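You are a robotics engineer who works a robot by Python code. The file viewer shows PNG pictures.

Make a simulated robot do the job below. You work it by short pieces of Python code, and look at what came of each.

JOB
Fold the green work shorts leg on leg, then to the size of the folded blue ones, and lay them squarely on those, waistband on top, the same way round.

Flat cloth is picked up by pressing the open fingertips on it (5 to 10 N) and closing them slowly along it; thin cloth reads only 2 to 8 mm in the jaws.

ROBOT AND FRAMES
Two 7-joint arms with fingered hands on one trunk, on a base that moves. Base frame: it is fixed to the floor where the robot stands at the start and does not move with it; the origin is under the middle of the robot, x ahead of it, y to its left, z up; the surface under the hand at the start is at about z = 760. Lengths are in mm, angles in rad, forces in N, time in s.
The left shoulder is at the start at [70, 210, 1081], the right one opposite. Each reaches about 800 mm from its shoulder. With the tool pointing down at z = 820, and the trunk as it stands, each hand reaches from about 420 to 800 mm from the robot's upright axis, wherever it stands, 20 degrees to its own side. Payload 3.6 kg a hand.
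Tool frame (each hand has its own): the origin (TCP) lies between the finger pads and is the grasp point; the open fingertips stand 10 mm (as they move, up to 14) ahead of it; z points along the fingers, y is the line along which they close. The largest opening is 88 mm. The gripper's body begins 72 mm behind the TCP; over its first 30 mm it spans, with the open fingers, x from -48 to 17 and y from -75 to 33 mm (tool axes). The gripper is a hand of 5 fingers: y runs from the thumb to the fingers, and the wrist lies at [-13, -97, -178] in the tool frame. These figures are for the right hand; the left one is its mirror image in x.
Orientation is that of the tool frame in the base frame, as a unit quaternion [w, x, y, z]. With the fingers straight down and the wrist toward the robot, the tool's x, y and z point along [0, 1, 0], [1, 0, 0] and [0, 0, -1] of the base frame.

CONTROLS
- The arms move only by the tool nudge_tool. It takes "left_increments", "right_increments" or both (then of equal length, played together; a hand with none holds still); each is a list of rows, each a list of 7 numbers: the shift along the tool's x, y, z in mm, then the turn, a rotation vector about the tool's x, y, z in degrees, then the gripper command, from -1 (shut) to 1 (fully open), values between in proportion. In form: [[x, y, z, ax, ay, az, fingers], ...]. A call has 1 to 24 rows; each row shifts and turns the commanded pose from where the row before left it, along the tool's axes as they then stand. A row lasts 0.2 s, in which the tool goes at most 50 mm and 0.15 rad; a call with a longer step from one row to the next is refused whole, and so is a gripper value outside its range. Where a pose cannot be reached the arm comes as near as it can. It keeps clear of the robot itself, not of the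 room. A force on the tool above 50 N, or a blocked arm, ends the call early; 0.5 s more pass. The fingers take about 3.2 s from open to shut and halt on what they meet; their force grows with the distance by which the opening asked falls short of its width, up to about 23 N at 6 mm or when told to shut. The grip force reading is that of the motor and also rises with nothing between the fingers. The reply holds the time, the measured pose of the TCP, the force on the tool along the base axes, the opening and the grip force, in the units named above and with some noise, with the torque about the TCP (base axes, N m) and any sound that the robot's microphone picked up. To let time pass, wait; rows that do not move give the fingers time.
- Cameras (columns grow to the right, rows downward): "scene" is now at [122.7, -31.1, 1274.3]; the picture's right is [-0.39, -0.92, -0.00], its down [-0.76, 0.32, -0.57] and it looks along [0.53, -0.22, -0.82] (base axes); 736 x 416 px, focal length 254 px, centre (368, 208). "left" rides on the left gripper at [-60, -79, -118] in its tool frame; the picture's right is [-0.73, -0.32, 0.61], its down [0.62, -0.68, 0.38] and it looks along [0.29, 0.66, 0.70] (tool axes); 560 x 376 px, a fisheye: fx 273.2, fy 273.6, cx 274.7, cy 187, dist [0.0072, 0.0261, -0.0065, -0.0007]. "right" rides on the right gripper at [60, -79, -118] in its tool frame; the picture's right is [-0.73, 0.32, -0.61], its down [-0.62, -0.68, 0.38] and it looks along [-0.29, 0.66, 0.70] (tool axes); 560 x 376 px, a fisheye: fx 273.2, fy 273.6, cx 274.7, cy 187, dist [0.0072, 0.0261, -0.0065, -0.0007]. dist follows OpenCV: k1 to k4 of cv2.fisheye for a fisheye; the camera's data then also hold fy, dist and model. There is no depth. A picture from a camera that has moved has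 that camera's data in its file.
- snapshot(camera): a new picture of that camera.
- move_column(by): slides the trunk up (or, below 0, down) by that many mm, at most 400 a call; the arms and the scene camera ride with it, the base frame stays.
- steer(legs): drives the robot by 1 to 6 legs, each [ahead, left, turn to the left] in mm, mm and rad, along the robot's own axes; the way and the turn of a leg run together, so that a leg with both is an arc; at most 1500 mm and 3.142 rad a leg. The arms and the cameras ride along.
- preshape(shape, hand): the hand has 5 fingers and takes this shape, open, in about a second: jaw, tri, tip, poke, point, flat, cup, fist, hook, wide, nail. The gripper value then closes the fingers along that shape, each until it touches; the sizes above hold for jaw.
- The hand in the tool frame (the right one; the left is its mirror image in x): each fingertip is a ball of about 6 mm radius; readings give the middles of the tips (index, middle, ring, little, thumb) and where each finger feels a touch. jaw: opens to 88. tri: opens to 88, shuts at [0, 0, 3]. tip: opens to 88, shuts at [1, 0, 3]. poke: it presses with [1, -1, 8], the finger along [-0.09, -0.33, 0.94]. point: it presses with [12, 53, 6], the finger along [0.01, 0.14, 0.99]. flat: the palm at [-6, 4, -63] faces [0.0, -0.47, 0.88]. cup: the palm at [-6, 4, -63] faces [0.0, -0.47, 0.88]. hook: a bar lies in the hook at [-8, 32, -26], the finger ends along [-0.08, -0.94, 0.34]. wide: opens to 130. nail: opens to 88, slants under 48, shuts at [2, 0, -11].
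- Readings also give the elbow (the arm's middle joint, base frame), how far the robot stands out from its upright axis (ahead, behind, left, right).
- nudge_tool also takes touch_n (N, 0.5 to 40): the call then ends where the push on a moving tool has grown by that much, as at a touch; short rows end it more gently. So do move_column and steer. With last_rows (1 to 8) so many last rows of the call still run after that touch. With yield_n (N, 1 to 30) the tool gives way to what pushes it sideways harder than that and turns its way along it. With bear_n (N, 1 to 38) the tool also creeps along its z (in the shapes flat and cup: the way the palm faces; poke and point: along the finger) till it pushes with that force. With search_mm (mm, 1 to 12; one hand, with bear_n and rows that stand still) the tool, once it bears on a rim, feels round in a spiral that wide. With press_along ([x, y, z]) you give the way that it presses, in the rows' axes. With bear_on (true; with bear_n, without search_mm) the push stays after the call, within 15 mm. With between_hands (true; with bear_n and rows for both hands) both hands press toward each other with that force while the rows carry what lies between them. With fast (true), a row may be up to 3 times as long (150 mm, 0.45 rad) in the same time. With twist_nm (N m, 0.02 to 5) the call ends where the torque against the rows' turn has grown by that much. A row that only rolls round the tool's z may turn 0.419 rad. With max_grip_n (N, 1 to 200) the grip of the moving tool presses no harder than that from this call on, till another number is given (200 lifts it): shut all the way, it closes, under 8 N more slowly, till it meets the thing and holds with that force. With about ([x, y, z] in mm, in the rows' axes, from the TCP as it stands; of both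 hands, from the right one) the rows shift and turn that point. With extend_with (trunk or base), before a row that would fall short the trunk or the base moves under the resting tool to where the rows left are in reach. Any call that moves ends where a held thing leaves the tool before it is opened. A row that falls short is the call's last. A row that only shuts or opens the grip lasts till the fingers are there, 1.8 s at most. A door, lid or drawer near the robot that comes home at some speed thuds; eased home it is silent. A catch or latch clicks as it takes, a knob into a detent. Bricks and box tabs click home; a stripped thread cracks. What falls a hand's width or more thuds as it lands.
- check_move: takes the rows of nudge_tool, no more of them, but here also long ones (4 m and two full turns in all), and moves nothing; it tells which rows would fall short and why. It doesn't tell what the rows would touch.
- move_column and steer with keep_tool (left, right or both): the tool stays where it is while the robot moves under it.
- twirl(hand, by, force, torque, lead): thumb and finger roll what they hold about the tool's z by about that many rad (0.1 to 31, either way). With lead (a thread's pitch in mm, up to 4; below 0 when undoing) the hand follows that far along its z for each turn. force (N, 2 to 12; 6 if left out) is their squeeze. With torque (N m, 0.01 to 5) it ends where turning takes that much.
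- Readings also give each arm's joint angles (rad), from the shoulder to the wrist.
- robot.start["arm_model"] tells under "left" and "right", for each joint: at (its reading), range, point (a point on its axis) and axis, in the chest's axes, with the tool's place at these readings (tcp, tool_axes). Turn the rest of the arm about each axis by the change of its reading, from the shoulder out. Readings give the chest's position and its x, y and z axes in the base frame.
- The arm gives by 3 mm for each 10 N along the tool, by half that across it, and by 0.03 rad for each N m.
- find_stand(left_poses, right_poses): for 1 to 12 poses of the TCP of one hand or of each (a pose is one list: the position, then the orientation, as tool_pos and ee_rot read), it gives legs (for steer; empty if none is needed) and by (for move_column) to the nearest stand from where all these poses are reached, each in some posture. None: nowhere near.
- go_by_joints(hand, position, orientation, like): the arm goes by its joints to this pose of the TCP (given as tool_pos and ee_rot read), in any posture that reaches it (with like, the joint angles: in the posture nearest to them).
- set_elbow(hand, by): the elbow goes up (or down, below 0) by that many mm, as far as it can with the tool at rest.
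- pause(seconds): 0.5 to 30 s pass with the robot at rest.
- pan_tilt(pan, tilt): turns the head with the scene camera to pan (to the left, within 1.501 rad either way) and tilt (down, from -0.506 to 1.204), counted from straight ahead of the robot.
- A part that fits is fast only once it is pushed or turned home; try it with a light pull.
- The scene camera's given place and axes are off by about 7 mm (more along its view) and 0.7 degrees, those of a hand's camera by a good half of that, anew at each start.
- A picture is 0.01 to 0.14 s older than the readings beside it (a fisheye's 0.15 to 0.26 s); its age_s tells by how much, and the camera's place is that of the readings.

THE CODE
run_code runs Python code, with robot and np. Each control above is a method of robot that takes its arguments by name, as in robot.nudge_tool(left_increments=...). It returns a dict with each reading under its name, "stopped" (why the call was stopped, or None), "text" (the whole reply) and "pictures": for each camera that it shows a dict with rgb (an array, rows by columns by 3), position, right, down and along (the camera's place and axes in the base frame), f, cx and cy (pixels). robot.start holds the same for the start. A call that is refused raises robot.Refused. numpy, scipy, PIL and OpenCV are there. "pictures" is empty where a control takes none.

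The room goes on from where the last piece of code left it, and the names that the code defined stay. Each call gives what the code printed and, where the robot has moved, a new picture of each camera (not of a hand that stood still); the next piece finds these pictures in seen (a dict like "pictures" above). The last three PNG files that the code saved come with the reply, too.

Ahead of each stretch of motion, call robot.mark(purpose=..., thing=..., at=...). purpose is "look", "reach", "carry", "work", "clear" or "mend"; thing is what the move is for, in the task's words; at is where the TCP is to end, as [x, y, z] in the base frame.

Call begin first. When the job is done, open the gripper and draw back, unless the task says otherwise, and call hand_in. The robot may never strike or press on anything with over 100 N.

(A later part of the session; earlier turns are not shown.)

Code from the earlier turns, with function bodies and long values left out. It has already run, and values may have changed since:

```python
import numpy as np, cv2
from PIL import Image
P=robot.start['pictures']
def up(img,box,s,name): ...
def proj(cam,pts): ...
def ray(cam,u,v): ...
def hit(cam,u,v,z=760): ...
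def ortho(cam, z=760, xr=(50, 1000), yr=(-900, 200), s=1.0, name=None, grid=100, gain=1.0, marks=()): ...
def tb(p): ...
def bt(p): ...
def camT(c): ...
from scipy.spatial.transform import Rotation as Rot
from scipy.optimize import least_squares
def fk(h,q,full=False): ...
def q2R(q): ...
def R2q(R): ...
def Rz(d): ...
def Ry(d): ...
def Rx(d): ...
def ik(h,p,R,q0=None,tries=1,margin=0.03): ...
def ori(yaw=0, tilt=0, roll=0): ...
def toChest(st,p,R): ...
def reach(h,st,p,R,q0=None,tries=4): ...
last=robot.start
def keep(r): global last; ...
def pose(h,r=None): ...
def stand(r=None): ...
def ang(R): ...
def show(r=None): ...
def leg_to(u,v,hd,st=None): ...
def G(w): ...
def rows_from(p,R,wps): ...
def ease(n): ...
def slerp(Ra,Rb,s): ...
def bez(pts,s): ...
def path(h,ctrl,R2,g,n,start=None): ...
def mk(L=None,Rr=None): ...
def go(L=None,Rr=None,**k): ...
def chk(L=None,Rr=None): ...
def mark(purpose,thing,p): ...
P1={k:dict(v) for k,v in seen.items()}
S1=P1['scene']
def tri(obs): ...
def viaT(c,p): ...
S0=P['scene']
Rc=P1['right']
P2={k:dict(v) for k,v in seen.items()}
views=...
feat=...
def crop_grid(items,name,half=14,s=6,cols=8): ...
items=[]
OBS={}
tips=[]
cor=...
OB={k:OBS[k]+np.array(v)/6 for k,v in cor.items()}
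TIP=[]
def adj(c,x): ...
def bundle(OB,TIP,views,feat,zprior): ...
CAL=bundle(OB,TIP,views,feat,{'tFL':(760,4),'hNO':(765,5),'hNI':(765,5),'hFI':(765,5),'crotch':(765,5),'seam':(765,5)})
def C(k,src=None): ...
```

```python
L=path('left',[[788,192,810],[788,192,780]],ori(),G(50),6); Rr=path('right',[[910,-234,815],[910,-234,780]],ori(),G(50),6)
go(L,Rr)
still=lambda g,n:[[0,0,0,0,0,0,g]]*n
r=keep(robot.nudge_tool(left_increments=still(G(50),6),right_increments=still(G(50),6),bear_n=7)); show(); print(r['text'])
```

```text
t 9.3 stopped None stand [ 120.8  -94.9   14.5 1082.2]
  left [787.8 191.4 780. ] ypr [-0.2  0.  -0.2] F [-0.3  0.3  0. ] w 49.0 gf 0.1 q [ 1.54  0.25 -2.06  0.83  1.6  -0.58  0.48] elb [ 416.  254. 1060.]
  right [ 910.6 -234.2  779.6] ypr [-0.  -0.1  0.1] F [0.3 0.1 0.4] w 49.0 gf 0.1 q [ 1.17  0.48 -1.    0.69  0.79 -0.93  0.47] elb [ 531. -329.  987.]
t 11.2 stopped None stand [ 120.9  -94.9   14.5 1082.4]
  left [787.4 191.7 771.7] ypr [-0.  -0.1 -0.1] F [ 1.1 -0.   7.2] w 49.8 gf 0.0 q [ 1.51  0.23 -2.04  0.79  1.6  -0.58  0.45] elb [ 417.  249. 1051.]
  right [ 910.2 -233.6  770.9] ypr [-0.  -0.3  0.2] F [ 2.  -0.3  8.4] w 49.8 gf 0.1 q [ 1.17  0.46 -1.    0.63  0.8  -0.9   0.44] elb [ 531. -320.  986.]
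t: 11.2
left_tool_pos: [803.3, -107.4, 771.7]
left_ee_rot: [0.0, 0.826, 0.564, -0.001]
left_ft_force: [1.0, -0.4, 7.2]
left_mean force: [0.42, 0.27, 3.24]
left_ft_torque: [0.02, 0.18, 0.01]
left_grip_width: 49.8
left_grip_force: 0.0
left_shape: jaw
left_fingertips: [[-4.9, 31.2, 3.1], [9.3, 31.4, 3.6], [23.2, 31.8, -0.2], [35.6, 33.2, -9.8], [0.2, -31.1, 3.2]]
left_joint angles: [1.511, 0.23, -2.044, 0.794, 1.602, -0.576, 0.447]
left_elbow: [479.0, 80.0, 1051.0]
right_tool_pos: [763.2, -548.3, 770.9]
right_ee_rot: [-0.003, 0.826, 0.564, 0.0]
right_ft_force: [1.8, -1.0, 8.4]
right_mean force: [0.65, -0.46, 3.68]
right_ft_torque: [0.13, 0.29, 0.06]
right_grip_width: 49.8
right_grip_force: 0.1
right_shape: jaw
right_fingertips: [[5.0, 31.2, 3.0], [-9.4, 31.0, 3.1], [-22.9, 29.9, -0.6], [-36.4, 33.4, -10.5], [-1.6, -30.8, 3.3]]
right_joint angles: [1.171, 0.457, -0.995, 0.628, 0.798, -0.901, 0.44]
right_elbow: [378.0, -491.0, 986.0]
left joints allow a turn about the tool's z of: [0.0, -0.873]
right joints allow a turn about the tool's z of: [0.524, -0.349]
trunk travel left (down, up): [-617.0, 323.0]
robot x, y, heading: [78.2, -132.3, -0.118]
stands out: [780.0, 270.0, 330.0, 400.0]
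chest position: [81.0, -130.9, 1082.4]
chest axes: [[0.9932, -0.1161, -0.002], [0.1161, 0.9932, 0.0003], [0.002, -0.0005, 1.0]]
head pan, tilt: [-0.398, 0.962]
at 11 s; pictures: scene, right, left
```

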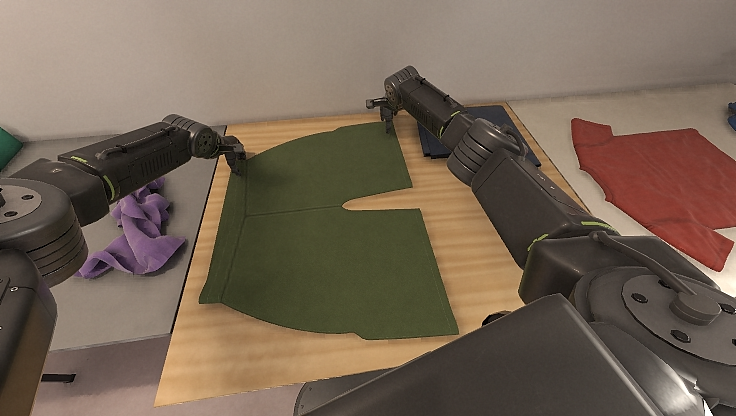

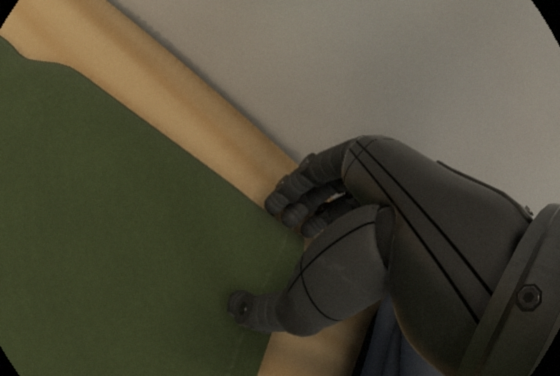

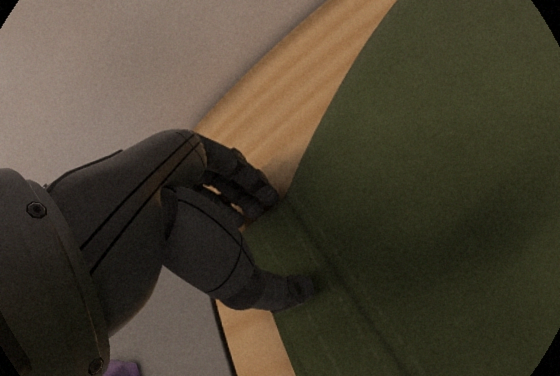

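```python
show()
def pinch_rows(w0,step=4,shift=-1,wend=12,tail=5,extra=3):
    rows=[];w=w0
    while w-step>=wend:
        w-=step; rows.append([0,shift*step/2,0,0,0,0,G(w)])
    rows.append([0,shift*extra,0,0,0,0,-1])
    return rows+[[0,0,0,0,0,0,-1]]*tail
rows=pinch_rows(50)
r=keep(robot.nudge_tool(left_increments=rows,right_increments=rows,bear_n=7)); show(); print(r['text'])
```

```text
t 11.2 stopped None stand [ 120.9  -94.9   14.5 1082.4]
  left [787.4 191.7 771.7] ypr [-0.  -0.1 -0.1] F [ 1.1 -0.   7.2] w 49.8 gf 0.0 q [ 1.51  0.23 -2.04  0.79  1.6  -0.58  0.45] elb [ 417.  249. 1051.]
  right [ 910.2 -233.6  770.9] ypr [-0.  -0.3  0.2] F [ 2.  -0.3  8.4] w 49.8 gf 0.1 q [ 1.17  0.46 -1.    0.63  0.8  -0.9   0.44] elb [ 531. -320.  986.]
t 14.8 stopped None stand [ 120.8  -94.9   14.5 1082.3]
  left [766.9 190.9 770.3] ypr [-0.3  0.4 -0.3] F [ 1.4 -2.2  7.2] w 12.9 gf 22.7 q [ 1.57  0.31 -2.11  0.99  1.47 -0.54  0.65] elb [ 407.  271. 1066.]
  right [ 889.  -232.8  770.2] ypr [0.1 0.5 0.3] F [1.1 1.6 8.4] w 8.7 gf 23.0 q [ 1.09  0.57 -1.    0.9   0.74 -0.96  0.58] elb [ 519. -356.  971.]
t: 14.8
left_tool_pos: [783.9, -100.7, 770.3]
left_ee_rot: [0.004, 0.827, 0.562, 0.0]
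left_ft_force: [0.5, -2.6, 7.2]
left_mean force: [0.78, -2.15, 7.03]
left_ft_torque: [-0.08, 0.0, -0.05]
left_grip_width: 12.9
left_grip_force: 22.7
left_shape: jaw
left_fingertips: [[-3.3, 12.5, 2.9], [9.1, 13.9, 2.1], [23.3, 8.7, -0.4], [36.4, 9.5, -9.9], [-0.5, -1.5, -1.3]]
left_joint angles: [1.567, 0.309, -2.11, 0.991, 1.47, -0.538, 0.646]
left_elbow: [478.0, 105.0, 1066.0]
right_tool_pos: [743.7, -539.8, 770.2]
right_ee_rot: [0.002, 0.825, 0.565, 0.005]
right_ft_force: [1.6, 1.1, 8.4]
right_mean force: [1.87, -0.07, 8.04]
right_ft_torque: [0.04, -0.12, 0.06]
right_grip_width: 8.7
right_grip_force: 23.0
right_shape: jaw
right_fingertips: [[5.1, 14.3, 4.2], [-9.0, 9.8, 2.3], [-22.8, 7.3, 0.7], [-34.5, 8.7, -10.8], [3.6, 2.8, -1.6]]
right_touch: [[8.0, 14.8, 9.1], -, -, -, -]
right_joint angles: [1.091, 0.569, -0.998, 0.895, 0.74, -0.963, 0.583]
right_elbow: [354.0, -520.1, 971.0]
left joints allow a turn about the tool's z of: [0.0, -1.222]
right joints allow a turn about the tool's z of: [0.873, -0.698]
trunk travel left (down, up): [-617.0, 323.0]
robot x, y, heading: [78.1, -132.3, -0.118]
stands out: [750.0, 270.0, 360.0, 430.0]
chest position: [80.6, -130.8, 1082.3]
chest axes: [[0.9932, -0.116, -0.0018], [0.116, 0.9932, 0.0003], [0.0017, -0.0005, 1.0]]
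head pan, tilt: [-0.398, 0.962]
at 15 s; pictures: scene, right, left
```

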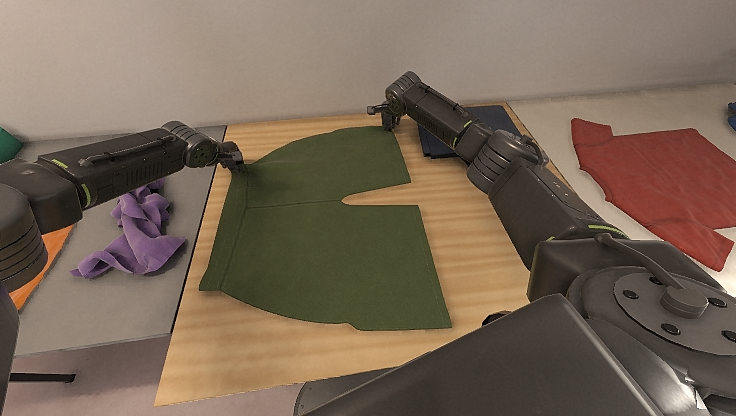

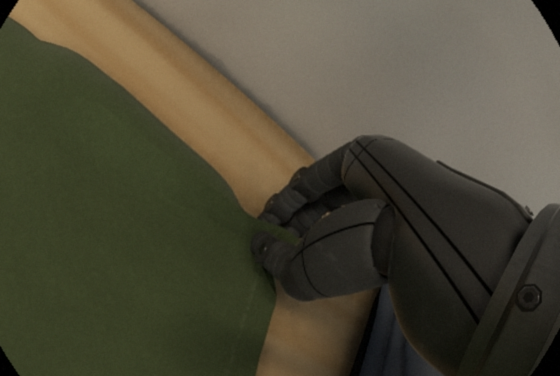

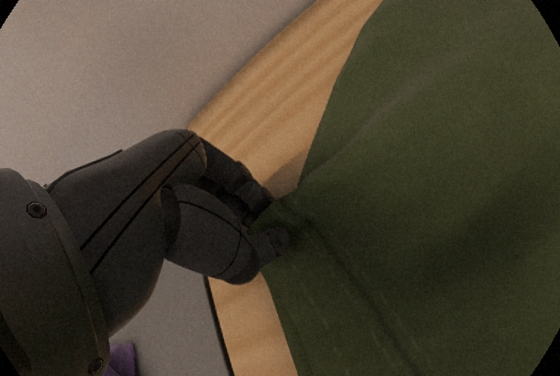

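```python
P3={k:dict(v) for k,v in seen.items()}
ortho(C('scene'),z=765,xr=(240,1020),yr=(-380,300),s=1.4,name='a.png',grid=50,gain=1.3);
up(np.clip(seen['right']['rgb']*2.0,0,255).astype(np.uint8),(190,160,370,330),5,'b.png')
up(np.clip(seen['left']['rgb']*2.5,0,255).astype(np.uint8),(190,150,370,320),5,'c.png')
```

```text
at 15 s; pictures: a.png, b.png, c.png
```

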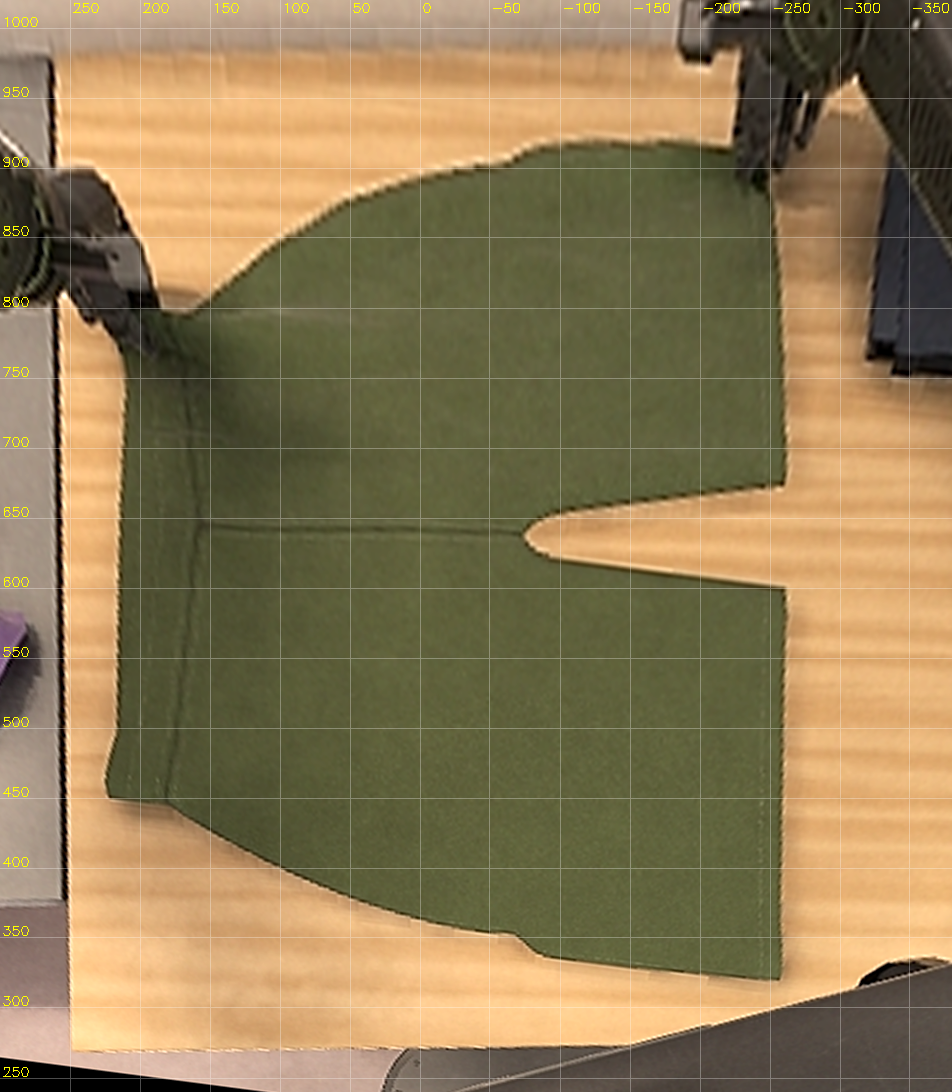

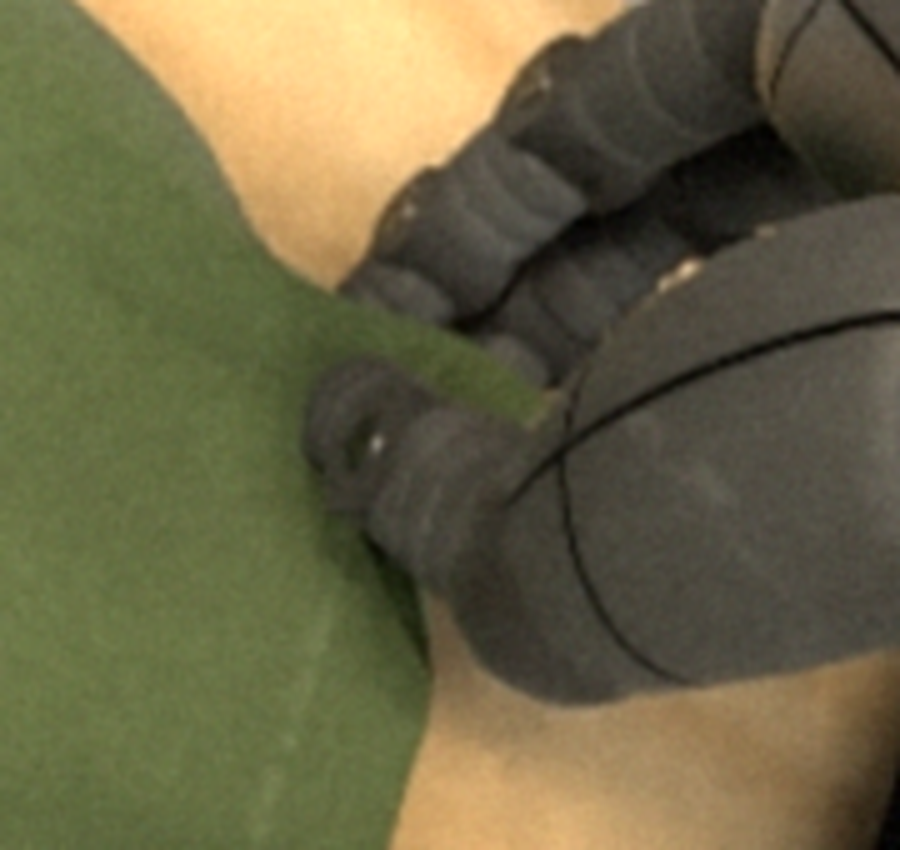

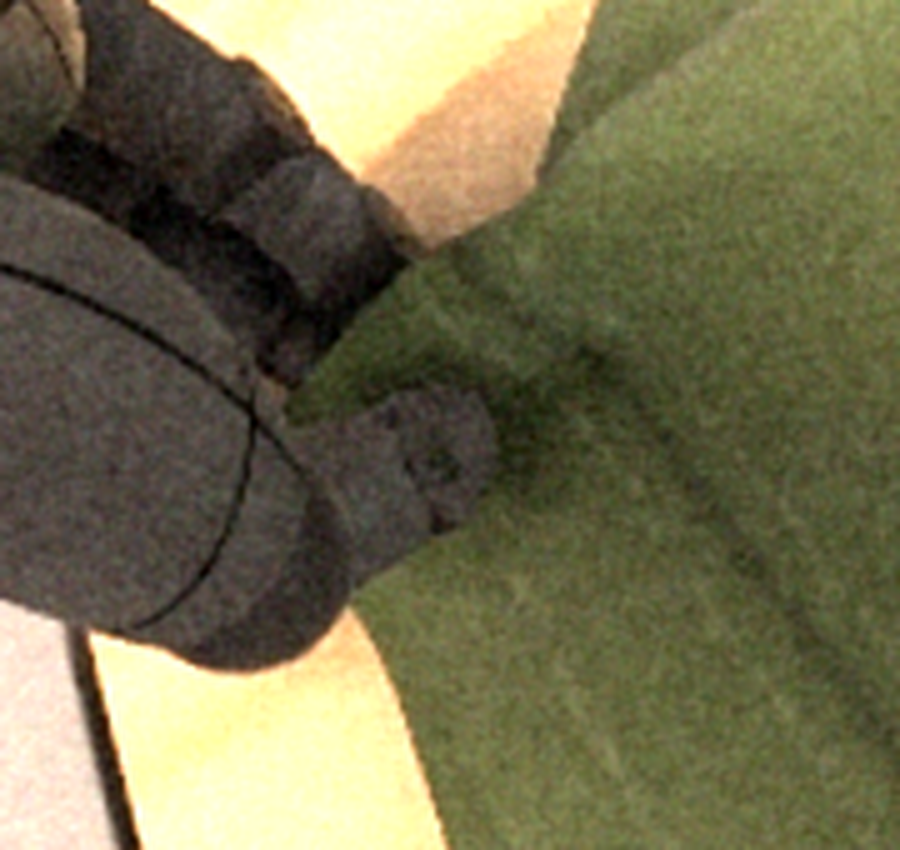

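```python
import itertools,time
def swivel_sols(h,st,p,R,n=36):
    # geometric test: elbow circle, wrist bend and shoulder joint 2
    pc,Rc=toChest(st,p,R); sg=1 if h=='left' else -1
    w=pc+Rc@np.array([12.6*sg,-96.9,-177.9]); sh=np.array([68.3,210*sg,0]); a,b=308.2,292.7
    d=np.linalg.norm(w-sh)
    if d>590 or d<215: return -abs(d-400)/100,None
    ax=Rc@np.array([0,0.603,0.798]); e1=(w-sh)/d; x=(a*a-b*b+d*d)/(2*d); rr=np.sqrt(a*a-x*x)
    e2=np.cross(e1,[0,0,1.]); e2/=np.linalg.norm(e2); e3=np.cross(e1,e2)
    best=(-9,None)
    for t in np.linspace(0,2*np.pi,n,endpoint=False):
        el=sh+e1*x+rr*(np.cos(t)*e2+np.sin(t)*e3)
        j6=np.arccos(np.clip((w-el)@ax/b,-1,1)); j2=np.arcsin((el-sh)[1]*sg/a)
        if el[2]+st[3]<870 or (el[1]*sg<200 and el[0]<200): continue
        m=min(1.414-j6,j2+0.40,(600-d)/60)
        if m>best[0]: best=(m,(round(j6,2),round(j2,2),round(d)))
    return best
sets={'s1end':[('left',[520,192,778],ori(0,35)),('right',[381,-234,778],ori(0,35))],
 's2start':[('left',[472,195,772],ori(75)),('right',[615,195,772],ori(105))],
 's2startB':[('left',[472,195,772],ori(-90)),('right',[615,195,772],ori(90))],
 's2end':[('left',[472,-300,790],Rx(30)@ori(75)),('right',[615,-300,790],Rx(30)@ori(105))],
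 's2endB':[('left',[472,-300,790],Rx(30)@ori(-90)),('right',[615,-300,790],Rx(30)@ori(90))],
 's3start':[('left',[385,-90,780],ori(80)),('right',[610,-90,780],ori(90))],
 's3end':[('left',[905,-370,805],ori(-10,15)),('right',[900,-595,805],ori(0,15))]}
def score(name,st): return min(swivel_sols(h,st,p,R,24)[0] for h,p,R in sets[name])
res={}
for name in sets:
    out=[]
    for st in itertools.product([-120,-60,0,60,120],[-480,-400,-320,-240,-160,-80,0],[0,15,30,45,60],[1081,1160,1240]):
        out.append((round(score(name,st),2),st))
    res[name]=dict((s,m) for m,s in out); out.sort(reverse=True); print(name,out[:8])
for a,b in (('s1end','s2start'),('s1end','s2startB'),('s2end','s3start'),('s2endB','s3start'),('s2start','s2end'),('s2startB','s2endB')):
    o=sorted([(min(res[a][s],res[b][s]),s) for s in res[a]],reverse=True); print(a,b,o[:6])
```

```text
s1end [(np.float64(0.85), (60, 0, 0, 1240)), (np.float64(0.85), (0, 0, 0, 1240)), (np.float64(0.85), (-60, 0, 0, 1240)), (np.float64(0.85), (-60, 0, 0, 1160)), (np.float64(0.85), (-120, 0, 0, 1160)), (np.float64(0.83), (120, 0, 0, 1160)), (np.float64(0.82), (-120, 0, 0, 1240)), (np.float64(0.81), (60, 0, 0, 1160))]
s2start [(np.float64(0.41), (120, -160, 30, 1081)), (np.float64(0.36), (120, -240, 45, 1081)), (np.float64(0.27), (120, -320, 60, 1081)), (np.float64(0.26), (120, -80, 15, 1081)), (np.float64(0.26), (120, -160, 45, 1240)), (np.float64(0.26), (120, -160, 45, 1081)), (np.float64(0.25), (120, -80, 30, 1240)), (np.float64(0.24), (120, 0, 15, 1081))]
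s2startB [(np.float64(0.67), (120, 0, 30, 1081)), (np.float64(0.63), (120, -80, 30, 1160)), (np.float64(0.62), (120, 0, 30, 1160)), (np.float64(0.62), (120, 0, 15, 1081)), (np.float64(0.61), (120, 0, 30, 1240)), (np.float64(0.58), (120, -80, 30, 1240)), (np.float64(0.58), (120, -80, 30, 1081)), (np.float64(0.56), (120, 0, 15, 1160))]
s2end [(np.float64(-0.03), (120, -480, 0, 1081)), (np.float64(-0.09), (120, -480, 0, 1160)), (np.float64(-0.14), (60, -400, 0, 1081)), (np.float64(-0.16), (120, -480, 15, 1240)), (np.float64(-0.18), (120, -480, 15, 1160)), (np.float64(-0.19), (120, -400, 0, 1160)), (np.float64(-0.19), (60, -480, 15, 1081)), (np.float64(-0.2), (60, -480, 15, 1160))]
s2endB [(np.float64(0.68), (120, -400, 0, 1081)), (np.float64(0.63), (120, -480, 15, 1240)), (np.float64(0.62), (120, -480, 15, 1160)), (np.float64(0.62), (120, -480, 15, 1081)), (np.float64(0.61), (120, -400, 0, 1160)), (np.float64(0.57), (60, -480, 15, 1160)), (np.float64(0.56), (60, -480, 15, 1081)), (np.float64(0.55), (120, -320, 0, 1240))]
s3start [(np.float64(0.34), (120, -480, 45, 1240)), (np.float64(0.34), (120, -480, 45, 1081)), (np.float64(0.33), (120, -480, 30, 1081)), (np.float64(0.33), (60, -400, 30, 1081)), (np.float64(0.32), (120, -400, 30, 1081)), (np.float64(0.31), (60, -480, 45, 1160)), (np.float64(0.3), (120, -320, 15, 1081)), (np.float64(0.3), (120, -400, 30, 1160))]
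s3end [(np.float64(-1.99), (120, -480, 0, 1081)), (np.float64(-2.13), (120, -400, 0, 1081)), (np.float64(-2.21), (120, -480, 0, 1160)), (np.float64(-2.34), (120, -400, 0, 1160)), (np.float64(-2.36), (120, -320, 0, 1081)), (np.float64(-2.52), (120, -480, 0, 1240)), (np.float64(-2.55), (120, -480, 15, 1081)), (np.float64(-2.57), (120, -320, 0, 1160))]
s1end s2start [(np.float64(0.38), (120, -160, 30, 1081)), (np.float64(0.26), (120, -80, 15, 1081)), (np.float64(0.26), (120, -160, 45, 1081)), (np.float64(0.25), (120, -80, 30, 1240)), (np.float64(0.24), (120, 0, 15, 1081)), (np.float64(0.24), (60, 0, 15, 1081))]
s1end s2startB [(np.float64(0.56), (120, 0, 15, 1160)), (np.float64(0.56), (120, -80, 30, 1081)), (np.float64(0.55), (120, -80, 30, 1160)), (np.float64(0.52), (120, 0, 30, 1240)), (np.float64(0.52), (120, 0, 30, 1160)), (np.float64(0.52), (120, -80, 30, 1240))]
s2end s3start [(np.float64(-0.29), (120, -480, 30, 1081)), (np.float64(-0.31), (120, -320, 0, 1160)), (np.float64(-0.31), (120, -400, 15, 1081)), (np.float64(-0.34), (120, -400, 15, 1160)), (np.float64(-0.35), (120, -480, 45, 1240)), (np.float64(-0.37), (120, -320, 0, 1081))]
s2endB s3start [(np.float64(0.33), (120, -480, 30, 1081)), (np.float64(0.3), (120, -320, 15, 1081)), (np.float64(0.28), (120, -400, 30, 1081)), (np.float64(0.27), (60, -320, 15, 1081)), (np.float64(0.26), (60, -320, 15, 1160)), (np.float64(0.25), (120, -400, 30, 1240))]
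s2start s2end [(np.float64(-2.16), (120, -320, 60, 1160)), (np.float64(-2.21), (120, -240, 45, 1081)), (np.float64(-2.29), (120, -240, 30, 1081)), (np.float64(-2.33), (120, -240, 60, 1081)), (np.float64(-2.35), (120, -160, 15, 1081)), (np.float64(-2.35), (60, -320, 60, 1081))]
s2startB s2endB [(np.float64(-0.41), (120, -240, 45, 1081)), (np.float64(-0.42), (120, -160, 30, 1081)), (np.float64(-0.43), (120, -160, 30, 1160)), (np.float64(-0.45), (120, -80, 15, 1081)), (np.float64(-1.93), (120, -80, 15, 1160)), (np.float64(-2.0), (60, -160, 30, 1081))]
at 15 s; pictures: none, as the robot has not moved
```

```python
mark('work','green work shorts: fold leg on leg',[378,-233,778])
def arc(uc,r,v,off,th0,th1,t0,t1,n,g=-1,z0=771,v1=None):
    out=[]
    for s in ease(n):
        th=np.radians(th0+(th1-th0)*s); rho=r*(1-0.08*np.sin(2*th)**2)*(1-0.05*np.sin(th))
        out.append((np.array([uc+rho*np.cos(th)-off,v if v1 is None else v+(v1-v)*s,z0+rho*np.sin(th)]),ori(0,t0+(t1-t0)*s),g))
    return out
L=arc(645,127,191,5,0,66,0,14,16); Rr=arc(637,260,-233,8,0,79,0,14,16)
print(L[-1][0],Rr[-1][0])
r=chk(L,Rr)
if 'short' not in r['text']: r=go(L,Rr)
```

```text
[687.1181124  191.         876.82901317] [ 675.6457857  -233.         1010.97176415]
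every row is in reach
left fingertips at the last pose, as now bent (base frame): [[721.0, -79.0, 874.0], [724.0, -68.0, 875.0], [726.0, -54.0, 876.0], [729.0, -41.0, 886.0], [708.0, -72.0, 874.0]]
right fingertips at the last pose, as now bent (base frame): [[562.0, -463.0, 1008.0], [552.0, -476.0, 1008.0], [544.0, -487.0, 1010.0], [538.0, -498.0, 1020.0], [549.0, -461.0, 1010.0]]
t 18.7 stopped None stand [ 120.9  -94.9   14.5 1081.2]
  left [687.1 190.9 874. ] ypr [-0.1 13.1  0.1] F [ 0.2 -1.5 -0.4] w 9.5 gf 22.7 q [ 1.85  0.7  -2.12  1.77  0.76 -0.68  1.35] elb [ 329.  362. 1135.]
  right [ 677.4 -232.9 1007.9] ypr [ 0.1 13.5 -0.5] F [ 0.4  1.9 -1. ] w 8.0 gf 23.0 q [ 1.98  1.22 -1.74  2.26  0.96 -1.41  1.33] elb [ 432. -515. 1130.]
at 19 s; pictures: scene, right, left
```

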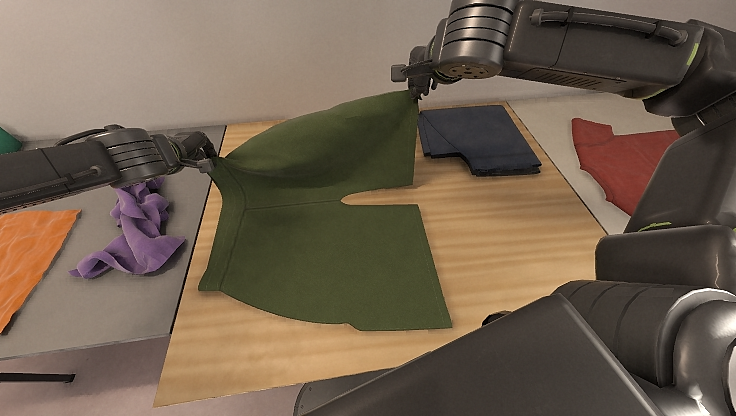

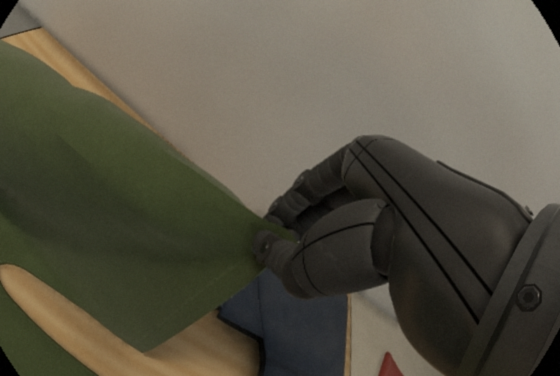

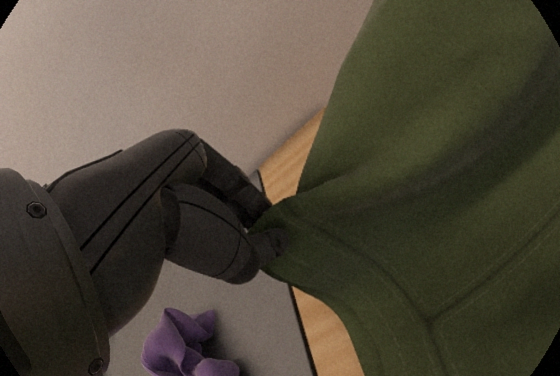

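```python
st=stand()
keep(robot.steer(legs=[leg_to(st[0]-100,st[1],st[2])])); show()
keep(robot.move_column(by=110,keep_tool='both')); show()
L=arc(645,127,191,5,114,178,14,33,16); Rr=arc(637,260,-233,8,101,178,14,33,16)
print(L[-1][0],Rr[-1][0]); chk(L,Rr)
```

```text
t 20.8 stopped None stand [  23.4  -94.7   14.8 1081.3]
  left [587.2 192.8 875.4] ypr [-0.1 13.4  0.1] F [ 0.2 -1.5  0.1] w 9.5 gf 23.5 q [ 1.85  0.7  -2.12  1.77  0.76 -0.68  1.35] elb [ 230.  363. 1136.]
  right [ 578.2 -230.9 1009.5] ypr [ 0.2 13.7 -0.3] F [ 0.3  1.7 -0.9] w 7.6 gf 23.0 q [ 1.98  1.22 -1.74  2.26  0.96 -1.41  1.33] elb [ 335. -515. 1130.]
t 23.1 stopped None stand [  23.3  -94.7   14.8 1190. ]
  left [588.9 192.4 873.7] ypr [ 0.  13.2  0.2] F [-0.2 -1.8 -0.3] w 9.5 gf 23.4 q [ 1.55  0.65 -2.07  1.64  0.43 -0.64  1.52] elb [ 246.  356. 1170.]
  right [ 579.7 -230.6 1007.9] ypr [ 0.3 13.5 -0.5] F [-0.1  1.  -0.8] w 7.6 gf 22.1 q [ 1.76  1.22 -1.9   2.29  0.62 -1.28  1.52] elb [ 341. -514. 1206.]
[513.34816365 191.         775.42277958] [ 369.71277598 -233.          780.05450938]
right hand would fall short: row 5, 6, 7, 8, 9, 10, 11, 12, 13, 14, 16 (row 5: joint 4, 6 at its end (1 is at the shoulder); short by 17.0 mm and 0.017 rad; another posture of the arm reaches the last pose; with extend_with the robot looks for a place from which the rows are in reach)
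left fingertips at the last pose, as now bent (base frame): [[559.0, -14.0, 780.0], [561.0, -4.0, 780.0], [562.0, 11.0, 779.0], [562.0, 25.0, 788.0], [547.0, -8.0, 776.0]]
right fingertips at the last pose, as now bent (base frame): [[275.0, -354.0, 784.0], [265.0, -363.0, 783.0], [256.0, -375.0, 782.0], [248.0, -386.0, 792.0], [263.0, -350.0, 783.0]]
at 23 s; pictures: scene, right, left
```

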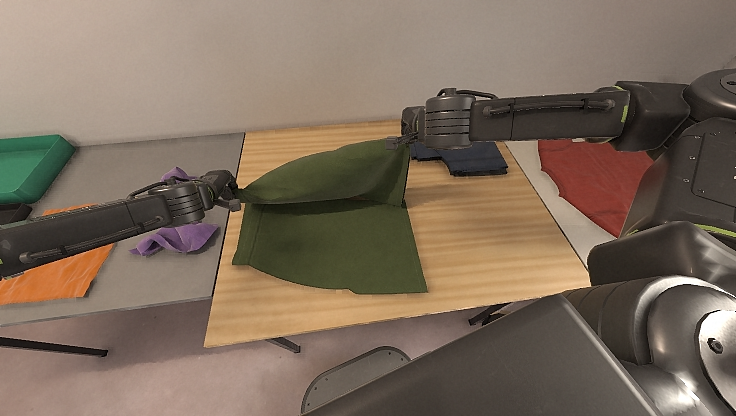

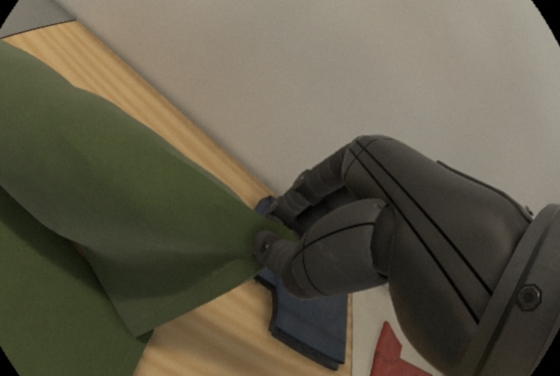

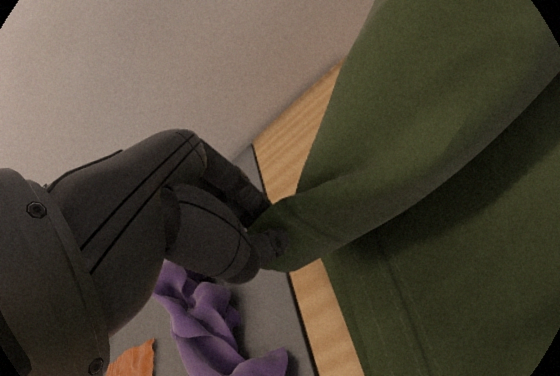

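```python
up(np.clip(seen['scene']['rgb']*1.5,0,255).astype(np.uint8),(200,110,460,310),5,'a.png')
ortho(C('scene'),z=765,xr=(240,1020),yr=(-380,300),s=1.4,name='b.png',grid=50,gain=1.3);
st=stand()
for du in (0,-60,-100,-140):
    s2=(st[0]+du,st[1],st[2],st[3]); out=[]
    for (pl,Rl,_),(pr,Rr_,_) in list(zip(L,Rr))[::3]:
        a=swivel_sols('left',s2,pl,Rl); b=swivel_sols('right',s2,pr,Rr_); out.append((round(a[0],2),a[1] and a[1][2],round(b[0],2),b[1] and b[1][2]))
    print(du,[tuple(float(x) if x is not None else None for x in o) for o in out])
```

```text
0 [(0.91, 454.0, 0.75, 294.0), (0.87, 440.0, 0.51, 247.0), (0.79, 428.0, -1.87, None), (0.87, 424.0, 0.58, 221.0), (0.96, 432.0, 0.71, 270.0), (1.0, 444.0, 0.68, 319.0)]
-60 [(0.85, 510.0, 0.81, 353.0), (0.89, 494.0, 0.65, 305.0), (0.91, 480.0, 0.32, 264.0), (0.93, 472.0, 0.53, 256.0), (0.96, 476.0, 0.7, 291.0), (0.94, 486.0, 0.71, 334.0)]
-100 [(0.71, 547.0, 0.89, 393.0), (0.78, 531.0, 0.75, 343.0), (0.84, 515.0, 0.44, 300.0), (0.89, 505.0, 0.51, 284.0), (0.89, 508.0, 0.67, 310.0), (0.87, 517.0, 0.75, 349.0)]
-140 [(0.25, 585.0, 0.89, 433.0), (0.53, 568.0, 0.79, 383.0), (0.7, 551.0, 0.54, 336.0), (0.76, 540.0, 0.5, 315.0), (0.77, 541.0, 0.67, 333.0), (0.74, 548.0, 0.77, 367.0)]
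at 23 s; pictures: a.png, b.png
```

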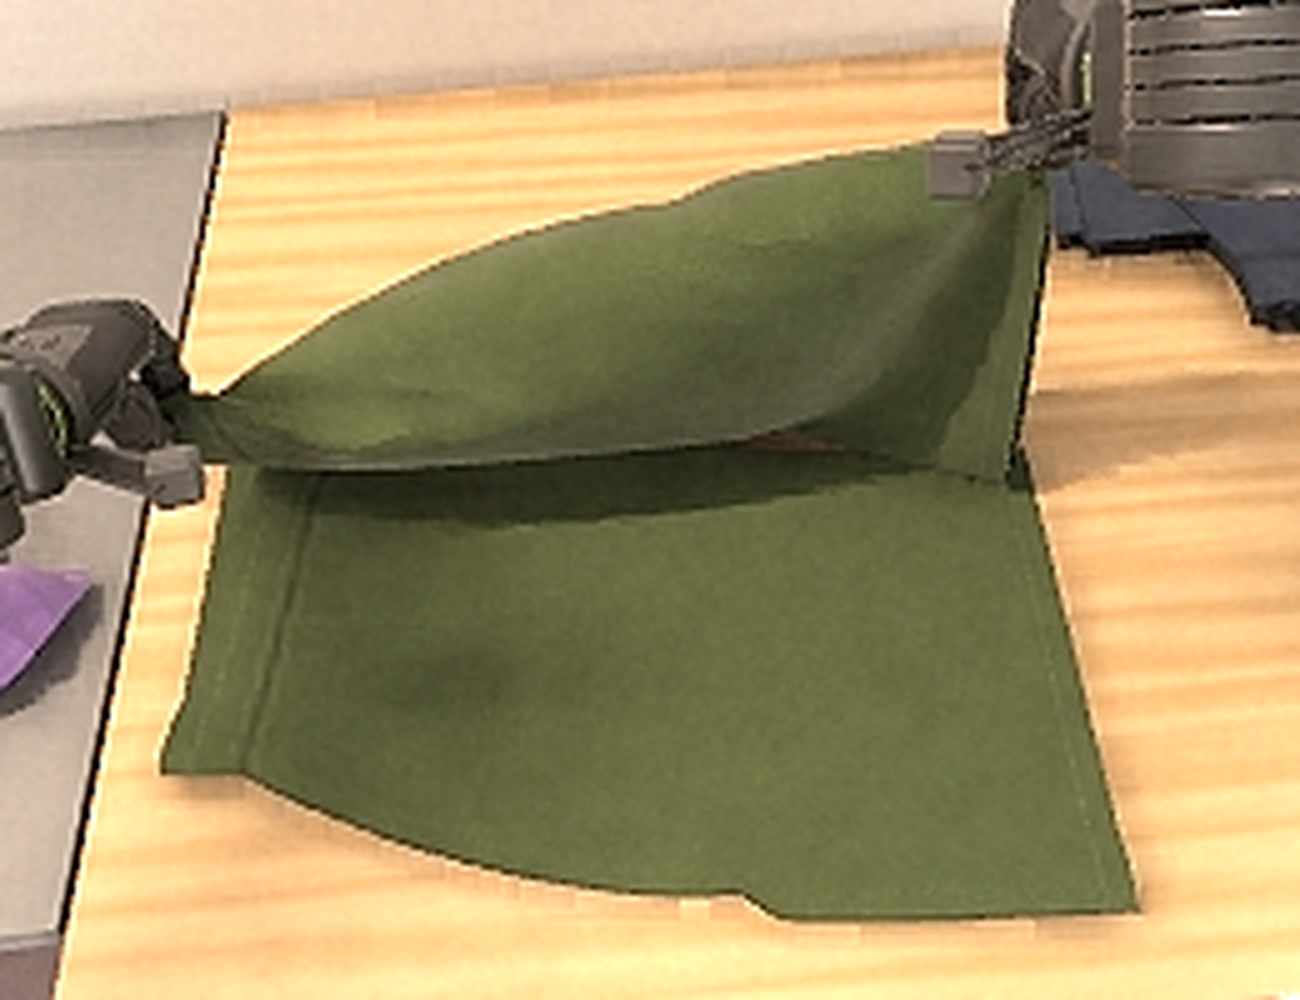

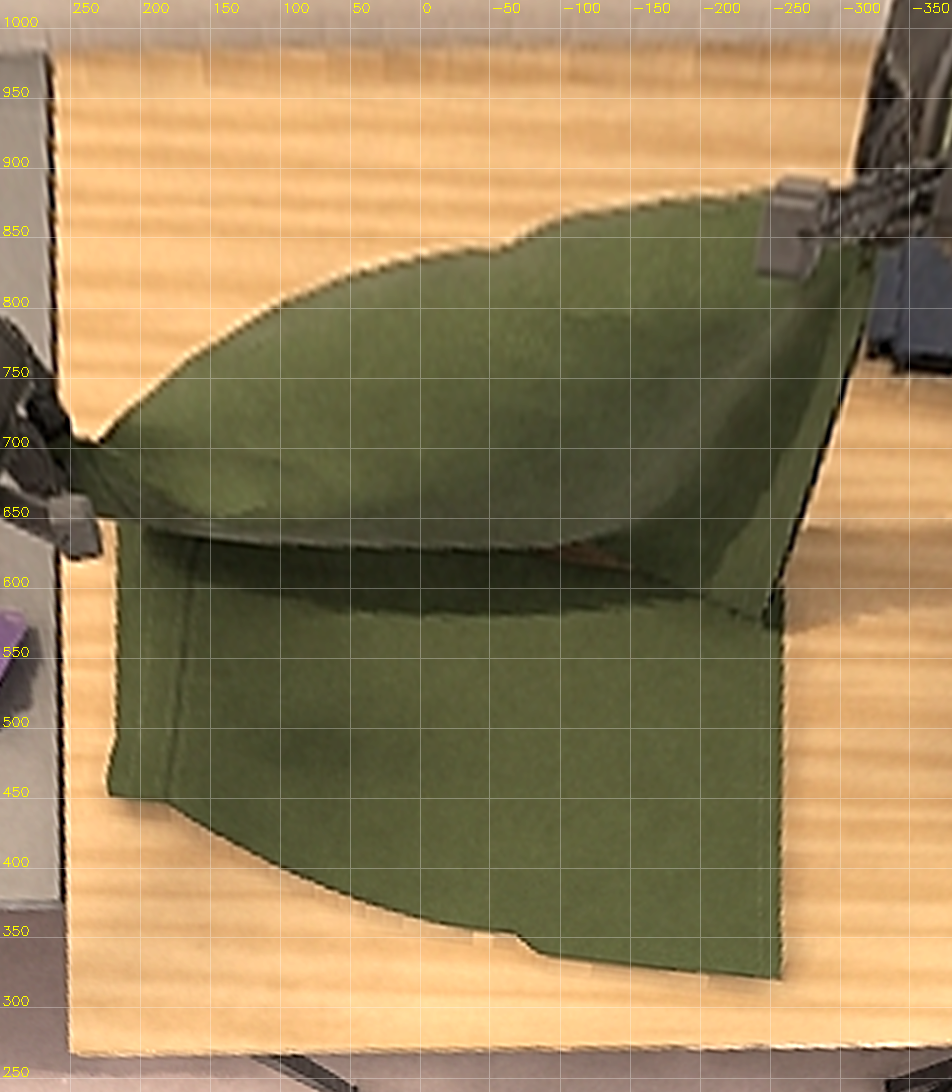

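```python
st=stand()
keep(robot.steer(legs=[leg_to(st[0]-95,st[1],st[2])],keep_tool='both')); show()
L=arc(645,127,191,5,116,160,14,36,16); Rr=arc(637,260,-231,8,102,168,14,36,16,v1=-233)
print(L[-1][0],Rr[-1][0]); r=chk(L,Rr)
if 'short' not in r['text']:
    r=go(L,Rr)
    up(np.clip(seen['scene']['rgb']*1.5,0,255).astype(np.uint8),(200,110,460,310),5,'a.png')
    ortho(C('scene'),z=768,xr=(240,800),yr=(-380,300),s=1.8,name='b.png',grid=50,gain=1.3);
```

```text
t 26.1 stopped None stand [ -69.5  -92.    14.9 1193. ]
  left [592.  192.9 874.7] ypr [-0.1 13.1  0.1] F [ 0.2 -1.8 -0.1] w 9.5 gf 22.5 q [ 1.55  0.35 -2.17  1.1   0.81 -0.38  1.29] elb [ 210.  285. 1171.]
  right [ 581.5 -230.5 1008.3] ypr [ 0.2 13.5 -0.4] F [-0.   1.2 -0.7] w 7.6 gf 23.0 q [ 1.71  1.08 -1.85  1.91  0.7  -1.09  1.38] elb [ 280. -481. 1209.]
[526.57713428 191.         812.28254701] [ 380.65626872 -233.          823.78708963]
every row is in reach
left fingertips at the last pose, as now bent (base frame): [[571.0, -19.0, 817.0], [573.0, -9.0, 817.0], [574.0, 6.0, 816.0], [574.0, 20.0, 825.0], [559.0, -13.0, 812.0]]
right fingertips at the last pose, as now bent (base frame): [[284.0, -357.0, 828.0], [275.0, -367.0, 827.0], [265.0, -378.0, 826.0], [257.0, -389.0, 836.0], [272.0, -353.0, 827.0]]
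t 29.9 stopped None stand [ -69.5  -92.1   14.9 1192.4]
  left [526.2 190.7 812.5] ypr [-0.1 36.2 -0.1] F [-0.2 -2.4 -0.4] w 4.9 gf 22.1 q [ 0.96  0.61 -1.59  1.38 -0.6  -0.6   1.94] elb [ 117.  333. 1037.]
  right [ 380.3 -232.2  824.1] ypr [ 0.2 35.6 -0. ] F [0.8 2.1 0.9] w 7.2 gf 23.5 q [ 0.17  1.06 -1.21  2.23 -0.8  -1.38  1.83] elb [ 154. -513. 1024.]
at 30 s; pictures: scene, right, left, a.png, b.png
```

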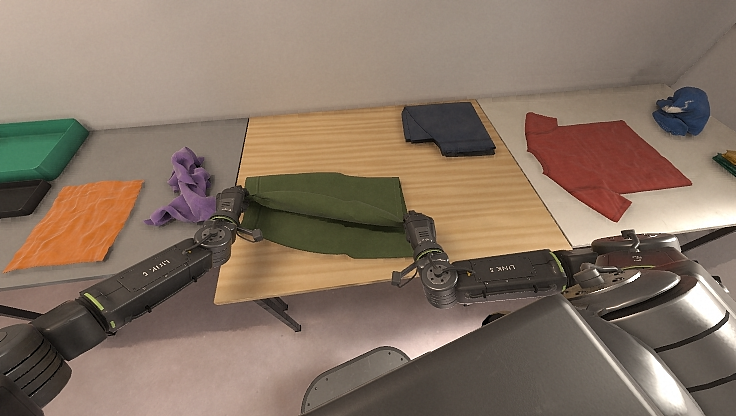

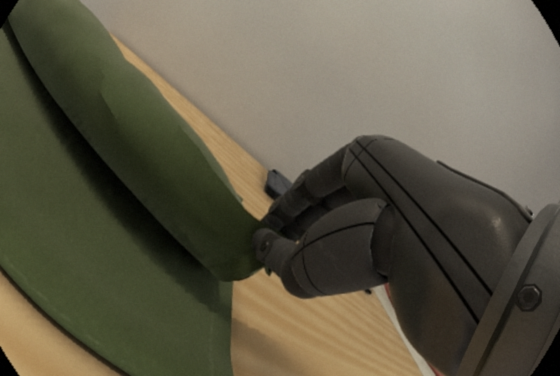

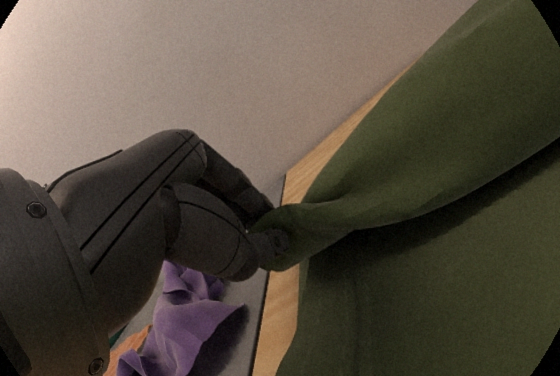

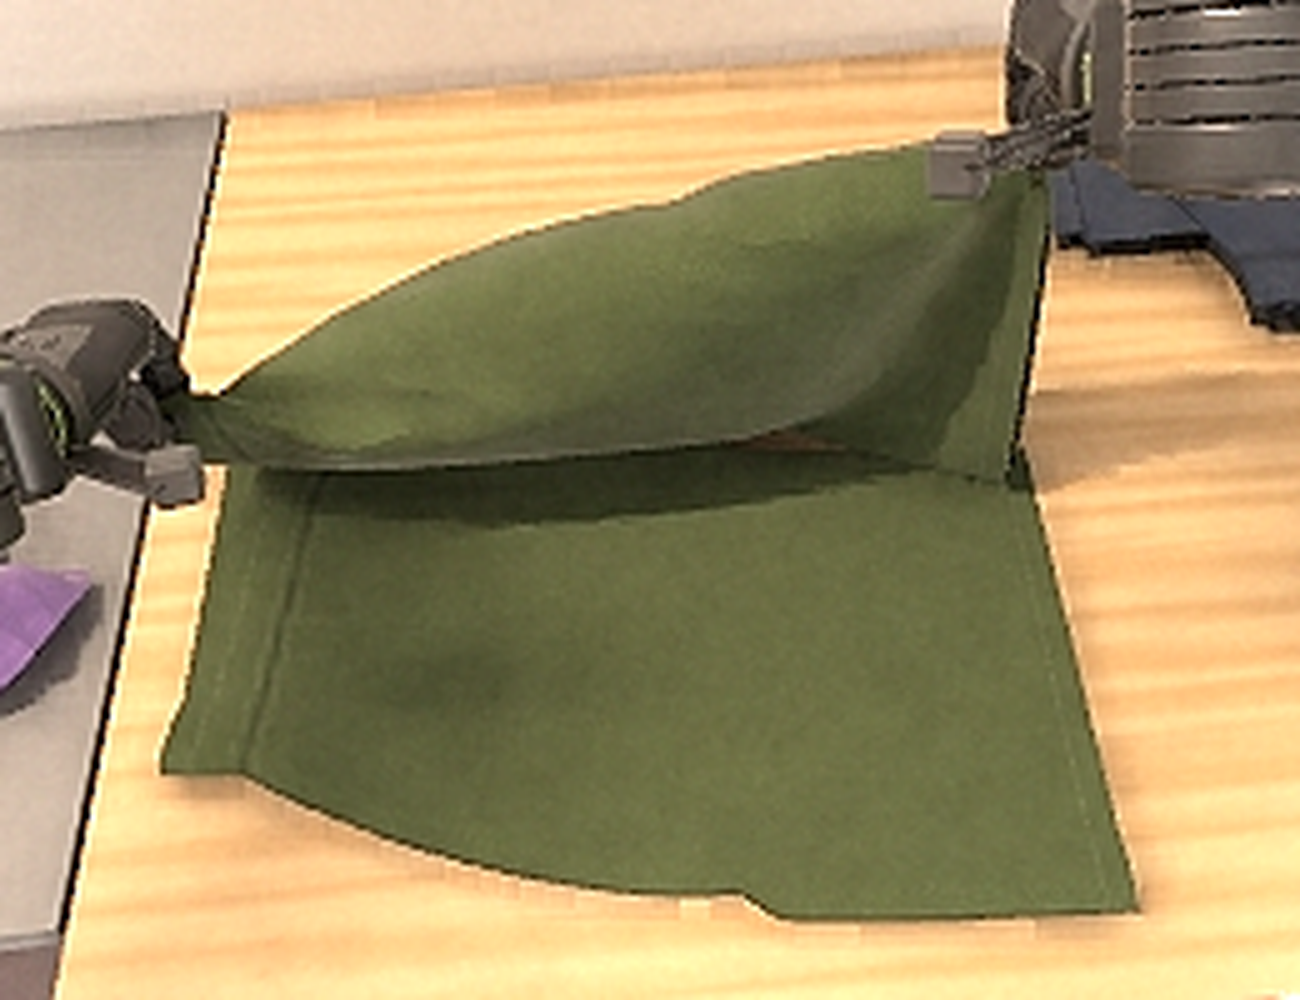

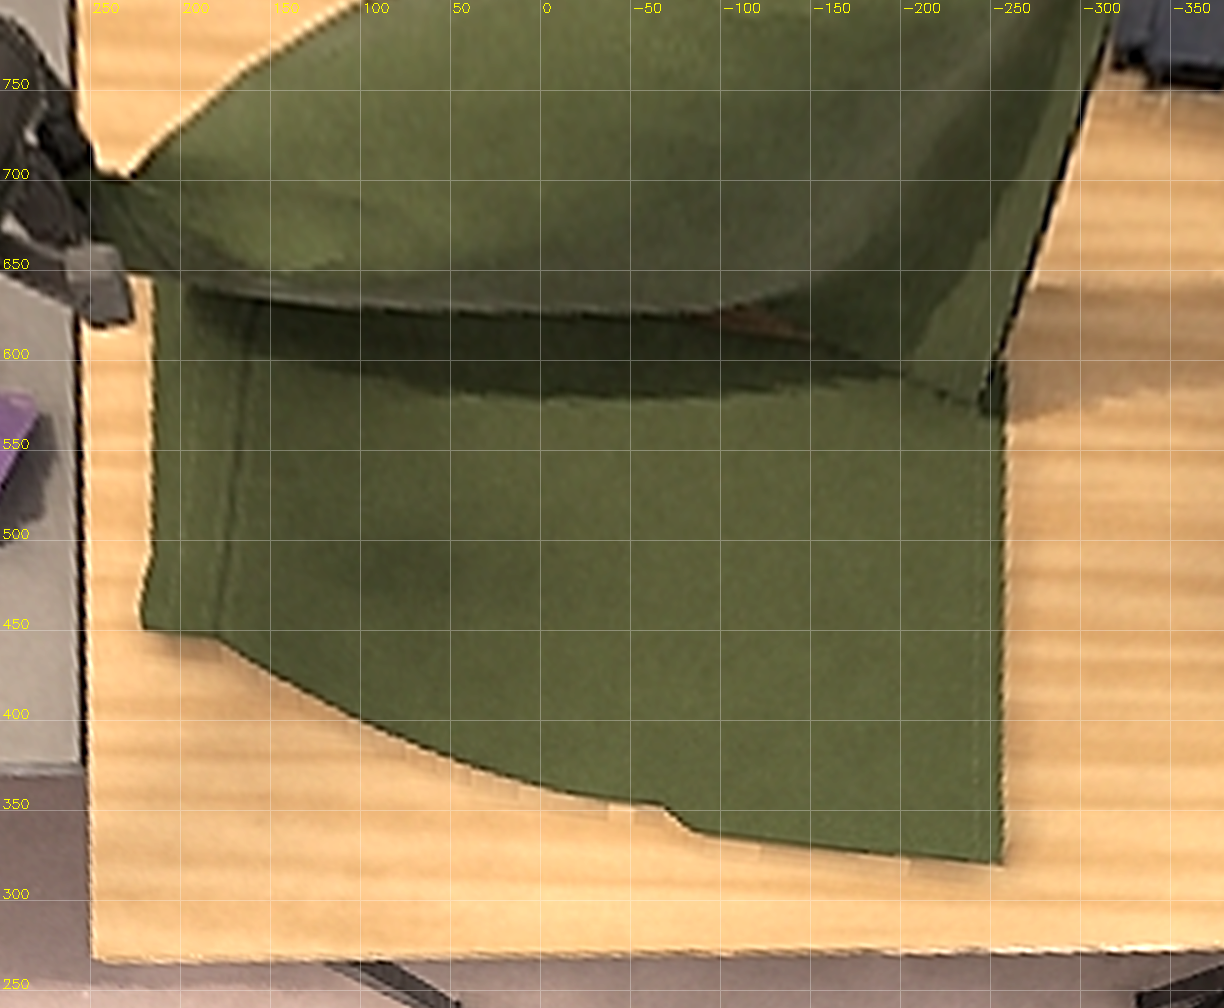

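```python
def snap(*ks):
    out={}
    for k in ks or ('scene','left','right'): out[k]=robot.snapshot(camera=k)['pictures'][k]
    return out
def br(c,g): return np.clip(c['rgb']*float(g),0,255).astype(np.uint8)
up(br(seen['scene'],1.6),(215,150,445,280),6,'a.png')
ortho(C('scene'),z=768,xr=(240,800),yr=(-380,300),s=1.8,name='b.png',grid=50,gain=1.3);
Image.fromarray(np.hstack([br(seen['left'],2.2),br(seen['right'],1.8)])).resize((1680,564)).save('c.png')
print(last['left_fingertips'],last['right_fingertips'])
```

```text
[[0.0, 12.5, 3.9], [8.8, 9.7, 3.0], [23.5, 4.9, 1.6], [36.3, 5.7, -10.4], [1.0, -0.6, 0.1]] [[2.7, 14.6, 3.7], [-9.2, 8.2, 3.5], [-23.0, 4.9, 0.3], [-36.2, 6.5, -10.8], [2.7, 3.5, -2.5]]
at 30 s; pictures: a.png, b.png, c.png
```

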